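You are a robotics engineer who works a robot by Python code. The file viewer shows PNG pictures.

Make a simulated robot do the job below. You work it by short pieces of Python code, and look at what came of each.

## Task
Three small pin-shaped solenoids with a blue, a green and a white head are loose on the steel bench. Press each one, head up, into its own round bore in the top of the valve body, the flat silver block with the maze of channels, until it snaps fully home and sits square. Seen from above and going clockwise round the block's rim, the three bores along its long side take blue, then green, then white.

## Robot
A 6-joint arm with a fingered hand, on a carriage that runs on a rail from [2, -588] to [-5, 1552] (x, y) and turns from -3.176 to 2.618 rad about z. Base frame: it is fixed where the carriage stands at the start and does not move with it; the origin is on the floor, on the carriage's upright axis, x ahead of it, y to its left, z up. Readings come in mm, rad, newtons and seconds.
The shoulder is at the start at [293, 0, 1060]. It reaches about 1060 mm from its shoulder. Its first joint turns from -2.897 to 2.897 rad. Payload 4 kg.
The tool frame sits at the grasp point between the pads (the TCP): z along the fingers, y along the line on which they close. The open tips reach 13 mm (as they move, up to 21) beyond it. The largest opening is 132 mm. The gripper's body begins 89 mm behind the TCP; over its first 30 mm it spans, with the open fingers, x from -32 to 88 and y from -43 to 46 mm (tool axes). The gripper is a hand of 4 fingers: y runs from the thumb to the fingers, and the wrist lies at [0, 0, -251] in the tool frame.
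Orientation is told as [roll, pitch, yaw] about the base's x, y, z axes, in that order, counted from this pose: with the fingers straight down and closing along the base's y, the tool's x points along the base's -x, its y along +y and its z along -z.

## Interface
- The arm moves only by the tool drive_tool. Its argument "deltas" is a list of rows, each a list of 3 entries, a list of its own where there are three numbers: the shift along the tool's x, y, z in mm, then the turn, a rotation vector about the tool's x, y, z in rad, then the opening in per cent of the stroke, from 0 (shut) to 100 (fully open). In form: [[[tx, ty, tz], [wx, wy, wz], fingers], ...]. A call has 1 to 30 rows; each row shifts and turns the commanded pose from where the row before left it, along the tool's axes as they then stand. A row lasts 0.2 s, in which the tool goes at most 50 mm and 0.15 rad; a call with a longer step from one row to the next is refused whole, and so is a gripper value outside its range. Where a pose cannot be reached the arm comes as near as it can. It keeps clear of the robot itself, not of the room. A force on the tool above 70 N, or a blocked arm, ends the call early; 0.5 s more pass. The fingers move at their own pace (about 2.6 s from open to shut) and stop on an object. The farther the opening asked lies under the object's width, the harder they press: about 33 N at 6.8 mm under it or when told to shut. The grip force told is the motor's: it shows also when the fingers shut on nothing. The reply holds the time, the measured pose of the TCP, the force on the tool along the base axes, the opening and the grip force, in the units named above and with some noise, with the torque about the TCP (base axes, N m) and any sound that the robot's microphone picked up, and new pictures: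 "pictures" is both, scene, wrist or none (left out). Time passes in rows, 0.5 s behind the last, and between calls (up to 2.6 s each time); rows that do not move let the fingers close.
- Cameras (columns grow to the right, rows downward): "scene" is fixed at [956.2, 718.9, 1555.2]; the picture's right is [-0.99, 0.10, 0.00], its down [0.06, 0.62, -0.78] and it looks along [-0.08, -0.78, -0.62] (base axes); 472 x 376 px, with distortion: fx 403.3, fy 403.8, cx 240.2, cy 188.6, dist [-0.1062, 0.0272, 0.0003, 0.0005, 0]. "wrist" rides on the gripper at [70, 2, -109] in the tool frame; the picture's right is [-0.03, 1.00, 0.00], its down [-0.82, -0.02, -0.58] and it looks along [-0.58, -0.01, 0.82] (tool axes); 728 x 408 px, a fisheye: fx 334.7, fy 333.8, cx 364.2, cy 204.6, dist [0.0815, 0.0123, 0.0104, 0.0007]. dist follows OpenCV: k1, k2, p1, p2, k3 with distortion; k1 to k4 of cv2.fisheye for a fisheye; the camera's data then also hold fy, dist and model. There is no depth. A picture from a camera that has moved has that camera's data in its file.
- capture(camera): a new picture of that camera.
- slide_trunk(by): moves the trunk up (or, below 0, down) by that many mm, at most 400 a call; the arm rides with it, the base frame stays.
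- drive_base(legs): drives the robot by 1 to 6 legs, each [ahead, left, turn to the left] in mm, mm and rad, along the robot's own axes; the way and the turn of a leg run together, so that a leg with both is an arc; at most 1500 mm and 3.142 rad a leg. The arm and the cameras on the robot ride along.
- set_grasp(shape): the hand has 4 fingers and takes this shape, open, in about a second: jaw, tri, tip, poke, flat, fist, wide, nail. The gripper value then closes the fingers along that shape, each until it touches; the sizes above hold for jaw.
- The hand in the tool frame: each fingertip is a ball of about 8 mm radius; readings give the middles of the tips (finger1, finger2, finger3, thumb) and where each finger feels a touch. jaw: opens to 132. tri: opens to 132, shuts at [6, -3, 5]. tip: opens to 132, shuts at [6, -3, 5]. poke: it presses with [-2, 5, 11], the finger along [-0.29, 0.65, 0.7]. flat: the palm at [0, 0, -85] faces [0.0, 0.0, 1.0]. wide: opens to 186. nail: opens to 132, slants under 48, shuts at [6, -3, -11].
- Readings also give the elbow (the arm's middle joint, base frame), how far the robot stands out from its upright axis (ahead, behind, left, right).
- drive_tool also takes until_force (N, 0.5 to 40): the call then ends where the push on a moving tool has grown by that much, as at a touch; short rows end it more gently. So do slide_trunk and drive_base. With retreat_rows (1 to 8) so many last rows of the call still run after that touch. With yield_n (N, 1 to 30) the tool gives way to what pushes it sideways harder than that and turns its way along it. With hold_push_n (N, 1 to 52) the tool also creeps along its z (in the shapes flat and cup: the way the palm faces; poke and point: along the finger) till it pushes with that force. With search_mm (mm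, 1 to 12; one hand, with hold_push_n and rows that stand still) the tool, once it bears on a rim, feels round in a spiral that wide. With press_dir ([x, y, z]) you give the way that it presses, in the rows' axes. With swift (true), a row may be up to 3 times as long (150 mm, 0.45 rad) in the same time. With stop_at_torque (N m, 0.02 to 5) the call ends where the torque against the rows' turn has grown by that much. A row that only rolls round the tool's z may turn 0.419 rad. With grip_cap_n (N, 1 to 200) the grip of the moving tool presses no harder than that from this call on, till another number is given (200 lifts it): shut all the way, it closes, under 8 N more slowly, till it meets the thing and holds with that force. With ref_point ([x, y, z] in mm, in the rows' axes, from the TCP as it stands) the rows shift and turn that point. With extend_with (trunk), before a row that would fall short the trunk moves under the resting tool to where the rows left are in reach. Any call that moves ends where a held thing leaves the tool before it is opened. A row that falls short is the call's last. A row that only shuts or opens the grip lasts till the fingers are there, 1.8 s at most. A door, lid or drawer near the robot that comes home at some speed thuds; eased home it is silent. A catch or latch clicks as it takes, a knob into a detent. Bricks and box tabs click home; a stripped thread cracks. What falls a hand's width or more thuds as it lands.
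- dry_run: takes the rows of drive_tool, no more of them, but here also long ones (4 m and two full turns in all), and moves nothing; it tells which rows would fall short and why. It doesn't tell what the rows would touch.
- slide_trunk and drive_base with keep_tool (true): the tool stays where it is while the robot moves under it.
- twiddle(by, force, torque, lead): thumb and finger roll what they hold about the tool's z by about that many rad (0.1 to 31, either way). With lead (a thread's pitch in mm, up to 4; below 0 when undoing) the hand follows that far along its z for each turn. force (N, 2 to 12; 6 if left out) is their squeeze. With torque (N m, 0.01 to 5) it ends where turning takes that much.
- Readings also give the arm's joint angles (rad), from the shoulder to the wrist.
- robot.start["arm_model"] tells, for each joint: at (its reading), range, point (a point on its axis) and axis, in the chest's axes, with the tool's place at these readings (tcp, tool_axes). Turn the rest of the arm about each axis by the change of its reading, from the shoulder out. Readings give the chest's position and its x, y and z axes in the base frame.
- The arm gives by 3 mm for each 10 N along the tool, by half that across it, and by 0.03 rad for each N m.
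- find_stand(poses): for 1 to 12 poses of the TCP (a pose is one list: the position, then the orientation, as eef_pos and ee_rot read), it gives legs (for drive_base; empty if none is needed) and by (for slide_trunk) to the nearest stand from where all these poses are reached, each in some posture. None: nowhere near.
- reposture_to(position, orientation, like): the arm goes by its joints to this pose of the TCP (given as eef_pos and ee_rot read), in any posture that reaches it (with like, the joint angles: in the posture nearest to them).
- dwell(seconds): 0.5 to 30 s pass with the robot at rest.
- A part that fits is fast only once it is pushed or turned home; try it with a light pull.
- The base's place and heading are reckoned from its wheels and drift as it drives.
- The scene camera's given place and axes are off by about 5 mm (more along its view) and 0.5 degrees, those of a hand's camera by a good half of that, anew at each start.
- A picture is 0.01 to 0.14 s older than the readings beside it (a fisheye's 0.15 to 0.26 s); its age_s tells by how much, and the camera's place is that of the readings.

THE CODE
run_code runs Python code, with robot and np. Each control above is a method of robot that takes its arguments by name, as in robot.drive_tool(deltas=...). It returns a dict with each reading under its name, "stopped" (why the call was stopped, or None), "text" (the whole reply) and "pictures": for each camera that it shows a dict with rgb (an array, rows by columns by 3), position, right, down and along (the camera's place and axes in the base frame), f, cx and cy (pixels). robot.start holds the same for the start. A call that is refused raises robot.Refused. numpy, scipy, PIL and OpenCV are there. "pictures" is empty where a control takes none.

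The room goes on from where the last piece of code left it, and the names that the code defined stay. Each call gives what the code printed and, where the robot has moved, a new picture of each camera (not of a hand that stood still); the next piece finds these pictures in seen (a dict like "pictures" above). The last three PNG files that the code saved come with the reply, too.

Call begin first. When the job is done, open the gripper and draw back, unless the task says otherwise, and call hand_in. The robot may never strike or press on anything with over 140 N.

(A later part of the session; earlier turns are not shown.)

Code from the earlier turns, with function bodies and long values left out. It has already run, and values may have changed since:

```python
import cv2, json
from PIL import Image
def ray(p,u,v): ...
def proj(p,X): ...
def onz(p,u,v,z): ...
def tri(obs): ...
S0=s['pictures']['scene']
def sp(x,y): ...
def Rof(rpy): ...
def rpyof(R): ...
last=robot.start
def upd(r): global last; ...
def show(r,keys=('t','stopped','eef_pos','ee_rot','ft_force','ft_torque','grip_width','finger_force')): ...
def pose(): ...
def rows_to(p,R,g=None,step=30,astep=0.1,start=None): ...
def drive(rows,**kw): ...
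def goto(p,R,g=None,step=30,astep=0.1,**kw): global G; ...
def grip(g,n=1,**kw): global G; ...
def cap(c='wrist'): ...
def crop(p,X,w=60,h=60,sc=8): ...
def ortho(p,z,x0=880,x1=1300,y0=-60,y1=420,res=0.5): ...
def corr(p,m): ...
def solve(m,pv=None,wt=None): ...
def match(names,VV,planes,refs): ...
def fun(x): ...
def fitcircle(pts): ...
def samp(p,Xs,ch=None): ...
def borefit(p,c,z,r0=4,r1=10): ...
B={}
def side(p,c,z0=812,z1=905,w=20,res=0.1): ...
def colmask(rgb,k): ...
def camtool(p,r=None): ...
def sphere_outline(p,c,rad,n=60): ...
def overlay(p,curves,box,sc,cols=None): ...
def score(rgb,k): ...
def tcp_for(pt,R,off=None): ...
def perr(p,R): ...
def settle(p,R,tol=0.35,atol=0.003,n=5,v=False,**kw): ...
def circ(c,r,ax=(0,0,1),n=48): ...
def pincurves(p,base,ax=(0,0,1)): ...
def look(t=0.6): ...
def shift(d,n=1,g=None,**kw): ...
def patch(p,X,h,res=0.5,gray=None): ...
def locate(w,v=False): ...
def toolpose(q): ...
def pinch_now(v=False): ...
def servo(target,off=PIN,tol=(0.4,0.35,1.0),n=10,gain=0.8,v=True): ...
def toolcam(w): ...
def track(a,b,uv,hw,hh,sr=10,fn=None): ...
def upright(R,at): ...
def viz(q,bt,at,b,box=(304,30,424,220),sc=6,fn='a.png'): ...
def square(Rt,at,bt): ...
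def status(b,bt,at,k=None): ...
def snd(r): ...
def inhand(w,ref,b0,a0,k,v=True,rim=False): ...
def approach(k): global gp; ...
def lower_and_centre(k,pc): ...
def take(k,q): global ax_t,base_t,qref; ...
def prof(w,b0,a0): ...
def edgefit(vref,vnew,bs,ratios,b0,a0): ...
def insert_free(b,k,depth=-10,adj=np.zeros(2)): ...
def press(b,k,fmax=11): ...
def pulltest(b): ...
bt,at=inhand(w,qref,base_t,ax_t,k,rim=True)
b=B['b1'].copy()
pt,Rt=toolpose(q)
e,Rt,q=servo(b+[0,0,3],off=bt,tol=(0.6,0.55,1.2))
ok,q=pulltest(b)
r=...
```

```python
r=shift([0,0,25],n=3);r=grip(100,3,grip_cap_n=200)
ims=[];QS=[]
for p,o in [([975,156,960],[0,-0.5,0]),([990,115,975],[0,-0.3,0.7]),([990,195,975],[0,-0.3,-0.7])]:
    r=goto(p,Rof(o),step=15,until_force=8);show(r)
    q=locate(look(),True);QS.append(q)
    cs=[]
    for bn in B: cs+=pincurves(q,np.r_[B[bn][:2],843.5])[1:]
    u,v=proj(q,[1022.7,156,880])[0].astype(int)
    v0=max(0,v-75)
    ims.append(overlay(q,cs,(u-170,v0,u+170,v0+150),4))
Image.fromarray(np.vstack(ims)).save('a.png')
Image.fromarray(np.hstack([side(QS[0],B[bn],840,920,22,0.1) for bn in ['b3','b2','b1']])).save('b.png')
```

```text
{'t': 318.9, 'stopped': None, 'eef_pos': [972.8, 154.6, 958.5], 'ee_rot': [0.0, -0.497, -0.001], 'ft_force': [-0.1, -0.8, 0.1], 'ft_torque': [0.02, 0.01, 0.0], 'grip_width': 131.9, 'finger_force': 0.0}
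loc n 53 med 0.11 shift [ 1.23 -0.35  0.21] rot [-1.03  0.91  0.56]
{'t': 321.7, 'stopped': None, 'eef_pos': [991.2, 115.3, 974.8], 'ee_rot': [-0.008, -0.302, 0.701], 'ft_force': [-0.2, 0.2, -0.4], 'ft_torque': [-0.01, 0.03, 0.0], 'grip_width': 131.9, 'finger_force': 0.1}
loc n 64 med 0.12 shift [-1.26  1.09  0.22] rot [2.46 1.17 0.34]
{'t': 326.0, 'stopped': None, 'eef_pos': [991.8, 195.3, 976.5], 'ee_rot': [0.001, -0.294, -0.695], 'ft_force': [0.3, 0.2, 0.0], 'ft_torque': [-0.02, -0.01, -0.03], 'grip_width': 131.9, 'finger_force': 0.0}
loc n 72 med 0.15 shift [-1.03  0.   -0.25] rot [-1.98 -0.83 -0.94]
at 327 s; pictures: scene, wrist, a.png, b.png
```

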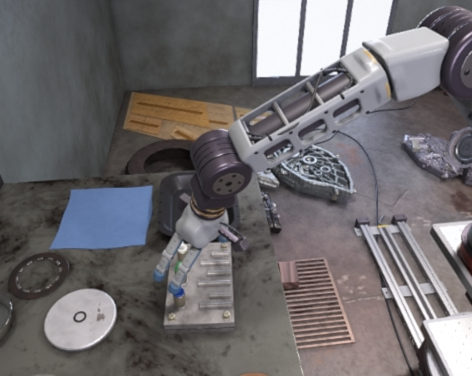

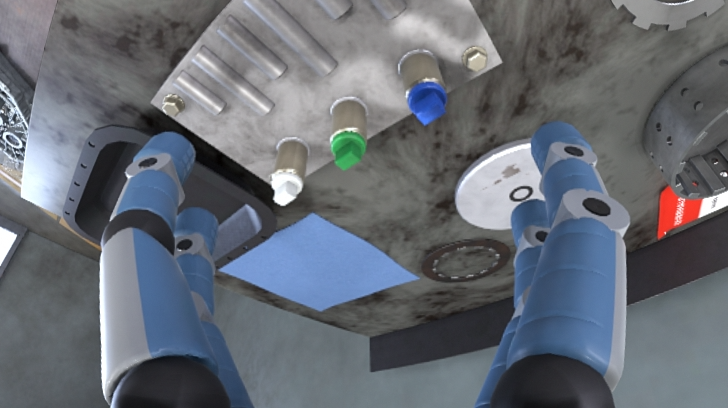

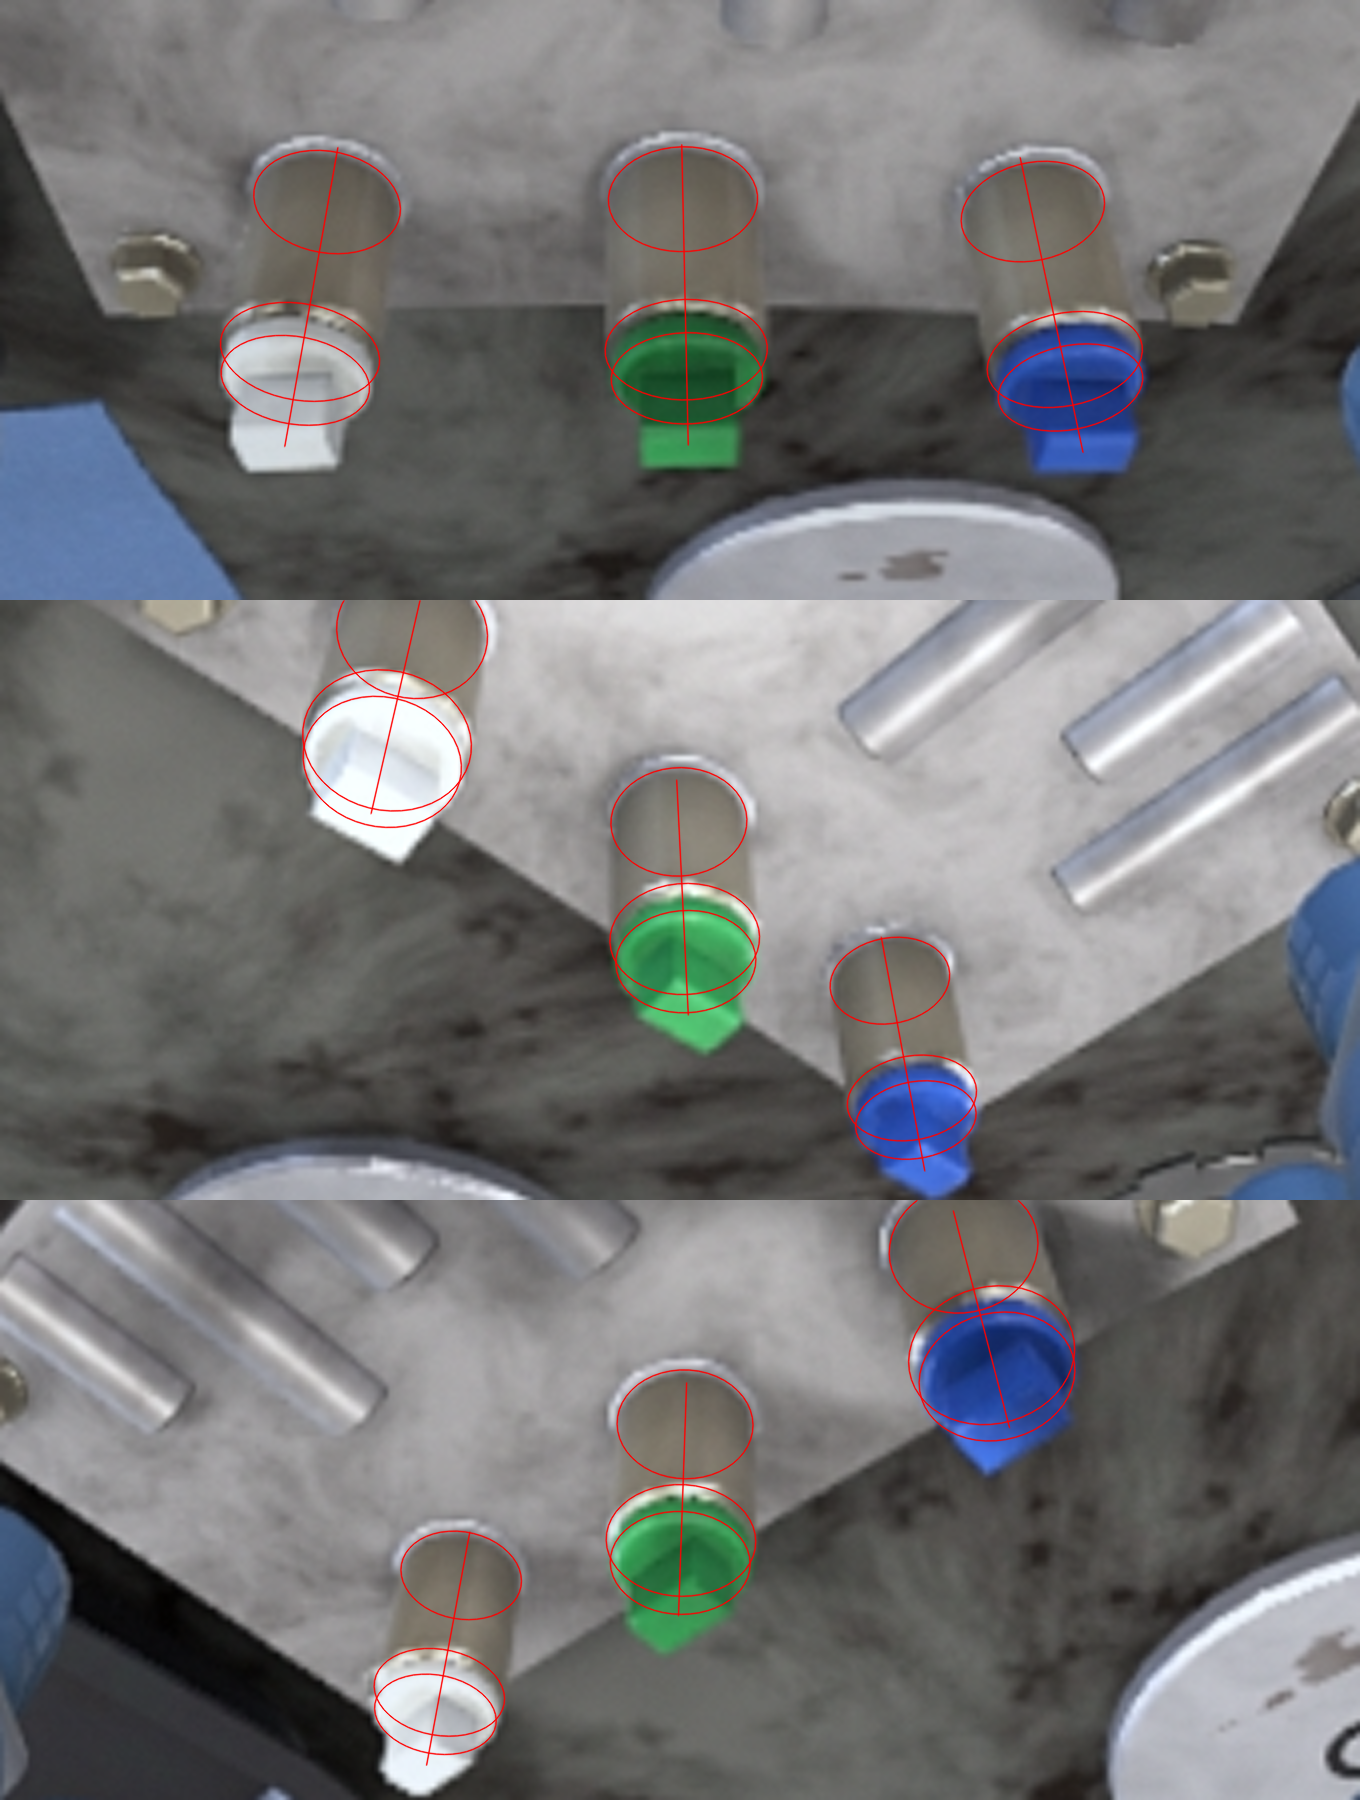

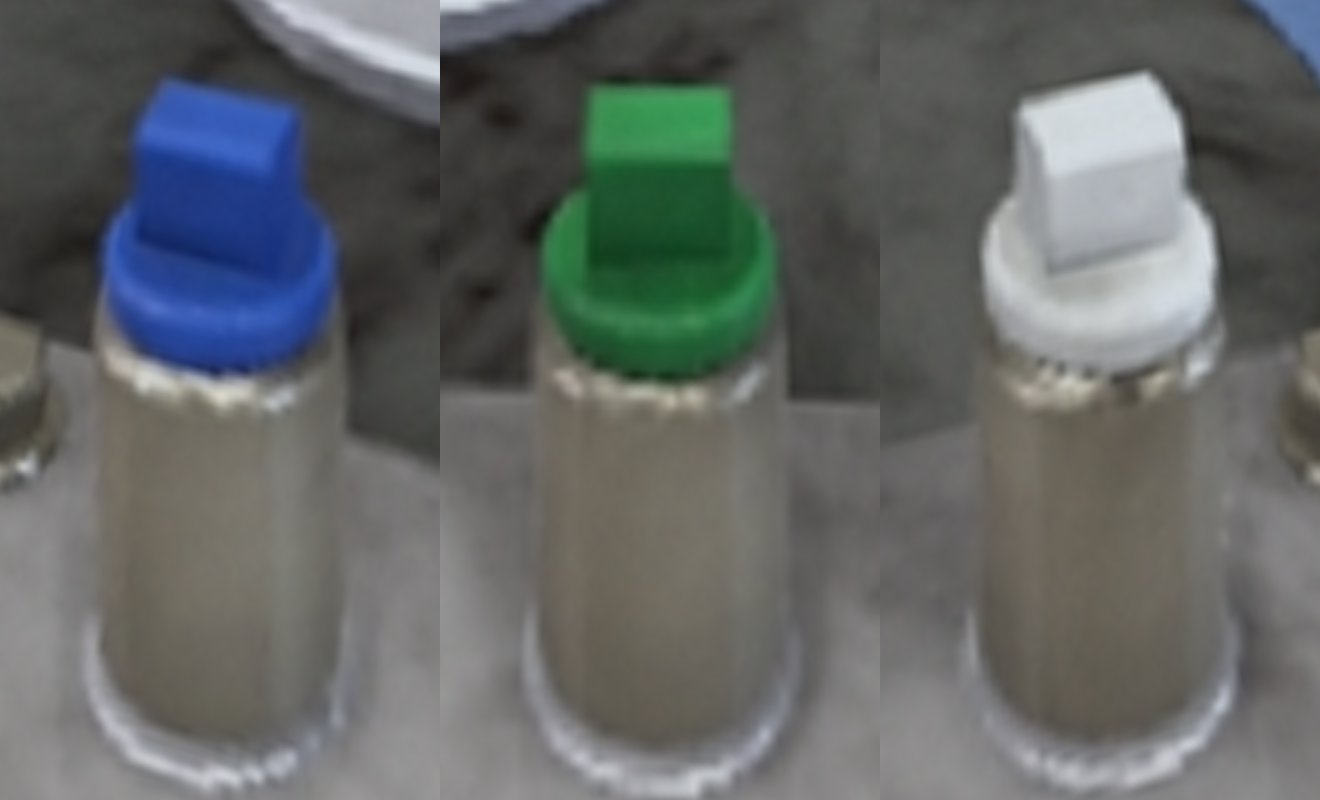

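```python
r=goto([960,180,1060],Rof([0,-0.1,0]),step=20);show(r)
r=goto([760,175,1150],Rof([0,0,0]),step=25);show(r)
upd(robot.dwell(seconds=2));print(snd(last))
sc=cap('scene')
f=lambda im:cv2.resize(np.ascontiguousarray(im[160:376,0:310]),None,fx=2.6,fy=2.6,interpolation=cv2.INTER_CUBIC)
Image.fromarray(np.hstack([f(S0['rgb']),f(sc['rgb'])])).save('a.png')
```

```text
{'t': 328.6, 'stopped': None, 'eef_pos': [959.6, 182.1, 1060.6], 'ee_rot': [0.0, -0.1, -0.004], 'ft_force': [0.0, 0.5, 0.5], 'ft_torque': [-0.01, 0.02, 0.03], 'grip_width': 131.9, 'finger_force': 0.0}
{'t': 330.9, 'stopped': None, 'eef_pos': [758.5, 172.8, 1149.9], 'ee_rot': [-0.001, 0.0, -0.004], 'ft_force': [-0.3, -1.1, -0.7], 'ft_torque': [0.02, -0.01, 0.02], 'grip_width': 131.9, 'finger_force': 0.1}
[]
at 333 s; pictures: scene, wrist, a.png
```

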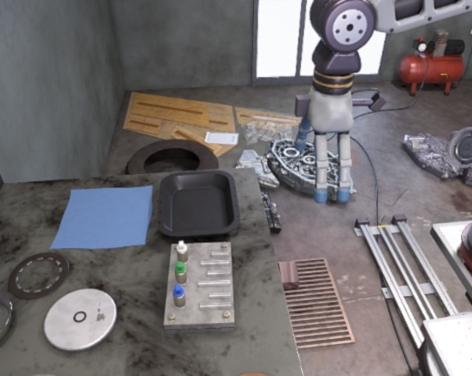

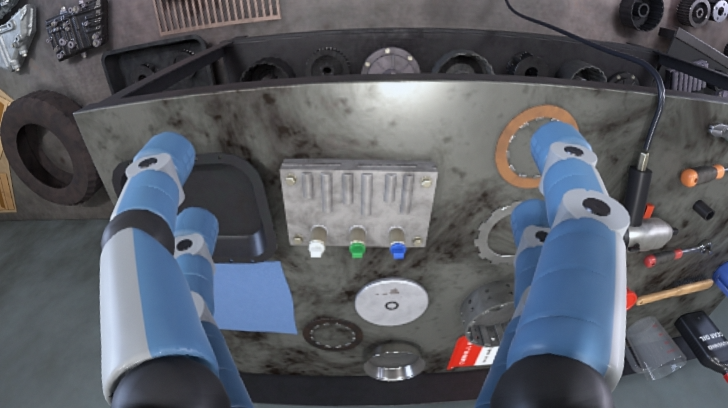

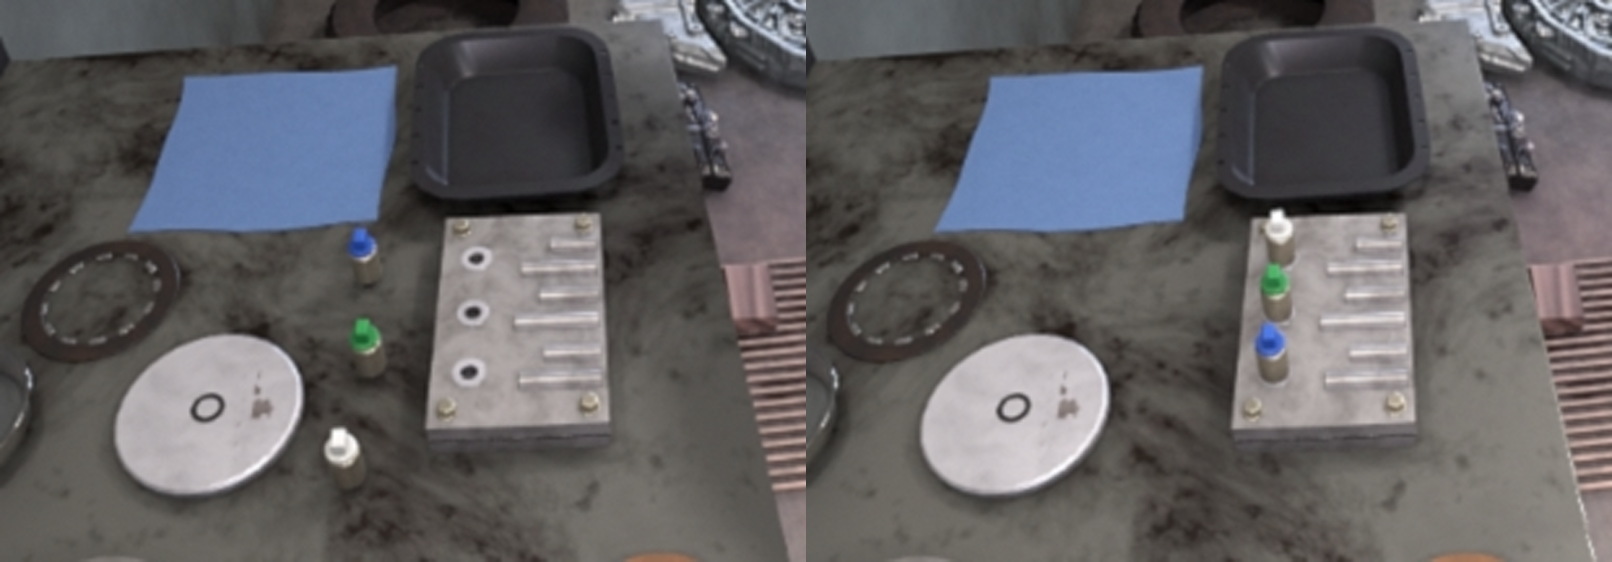

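Request:
hand_in()

```text
Handed in.
```

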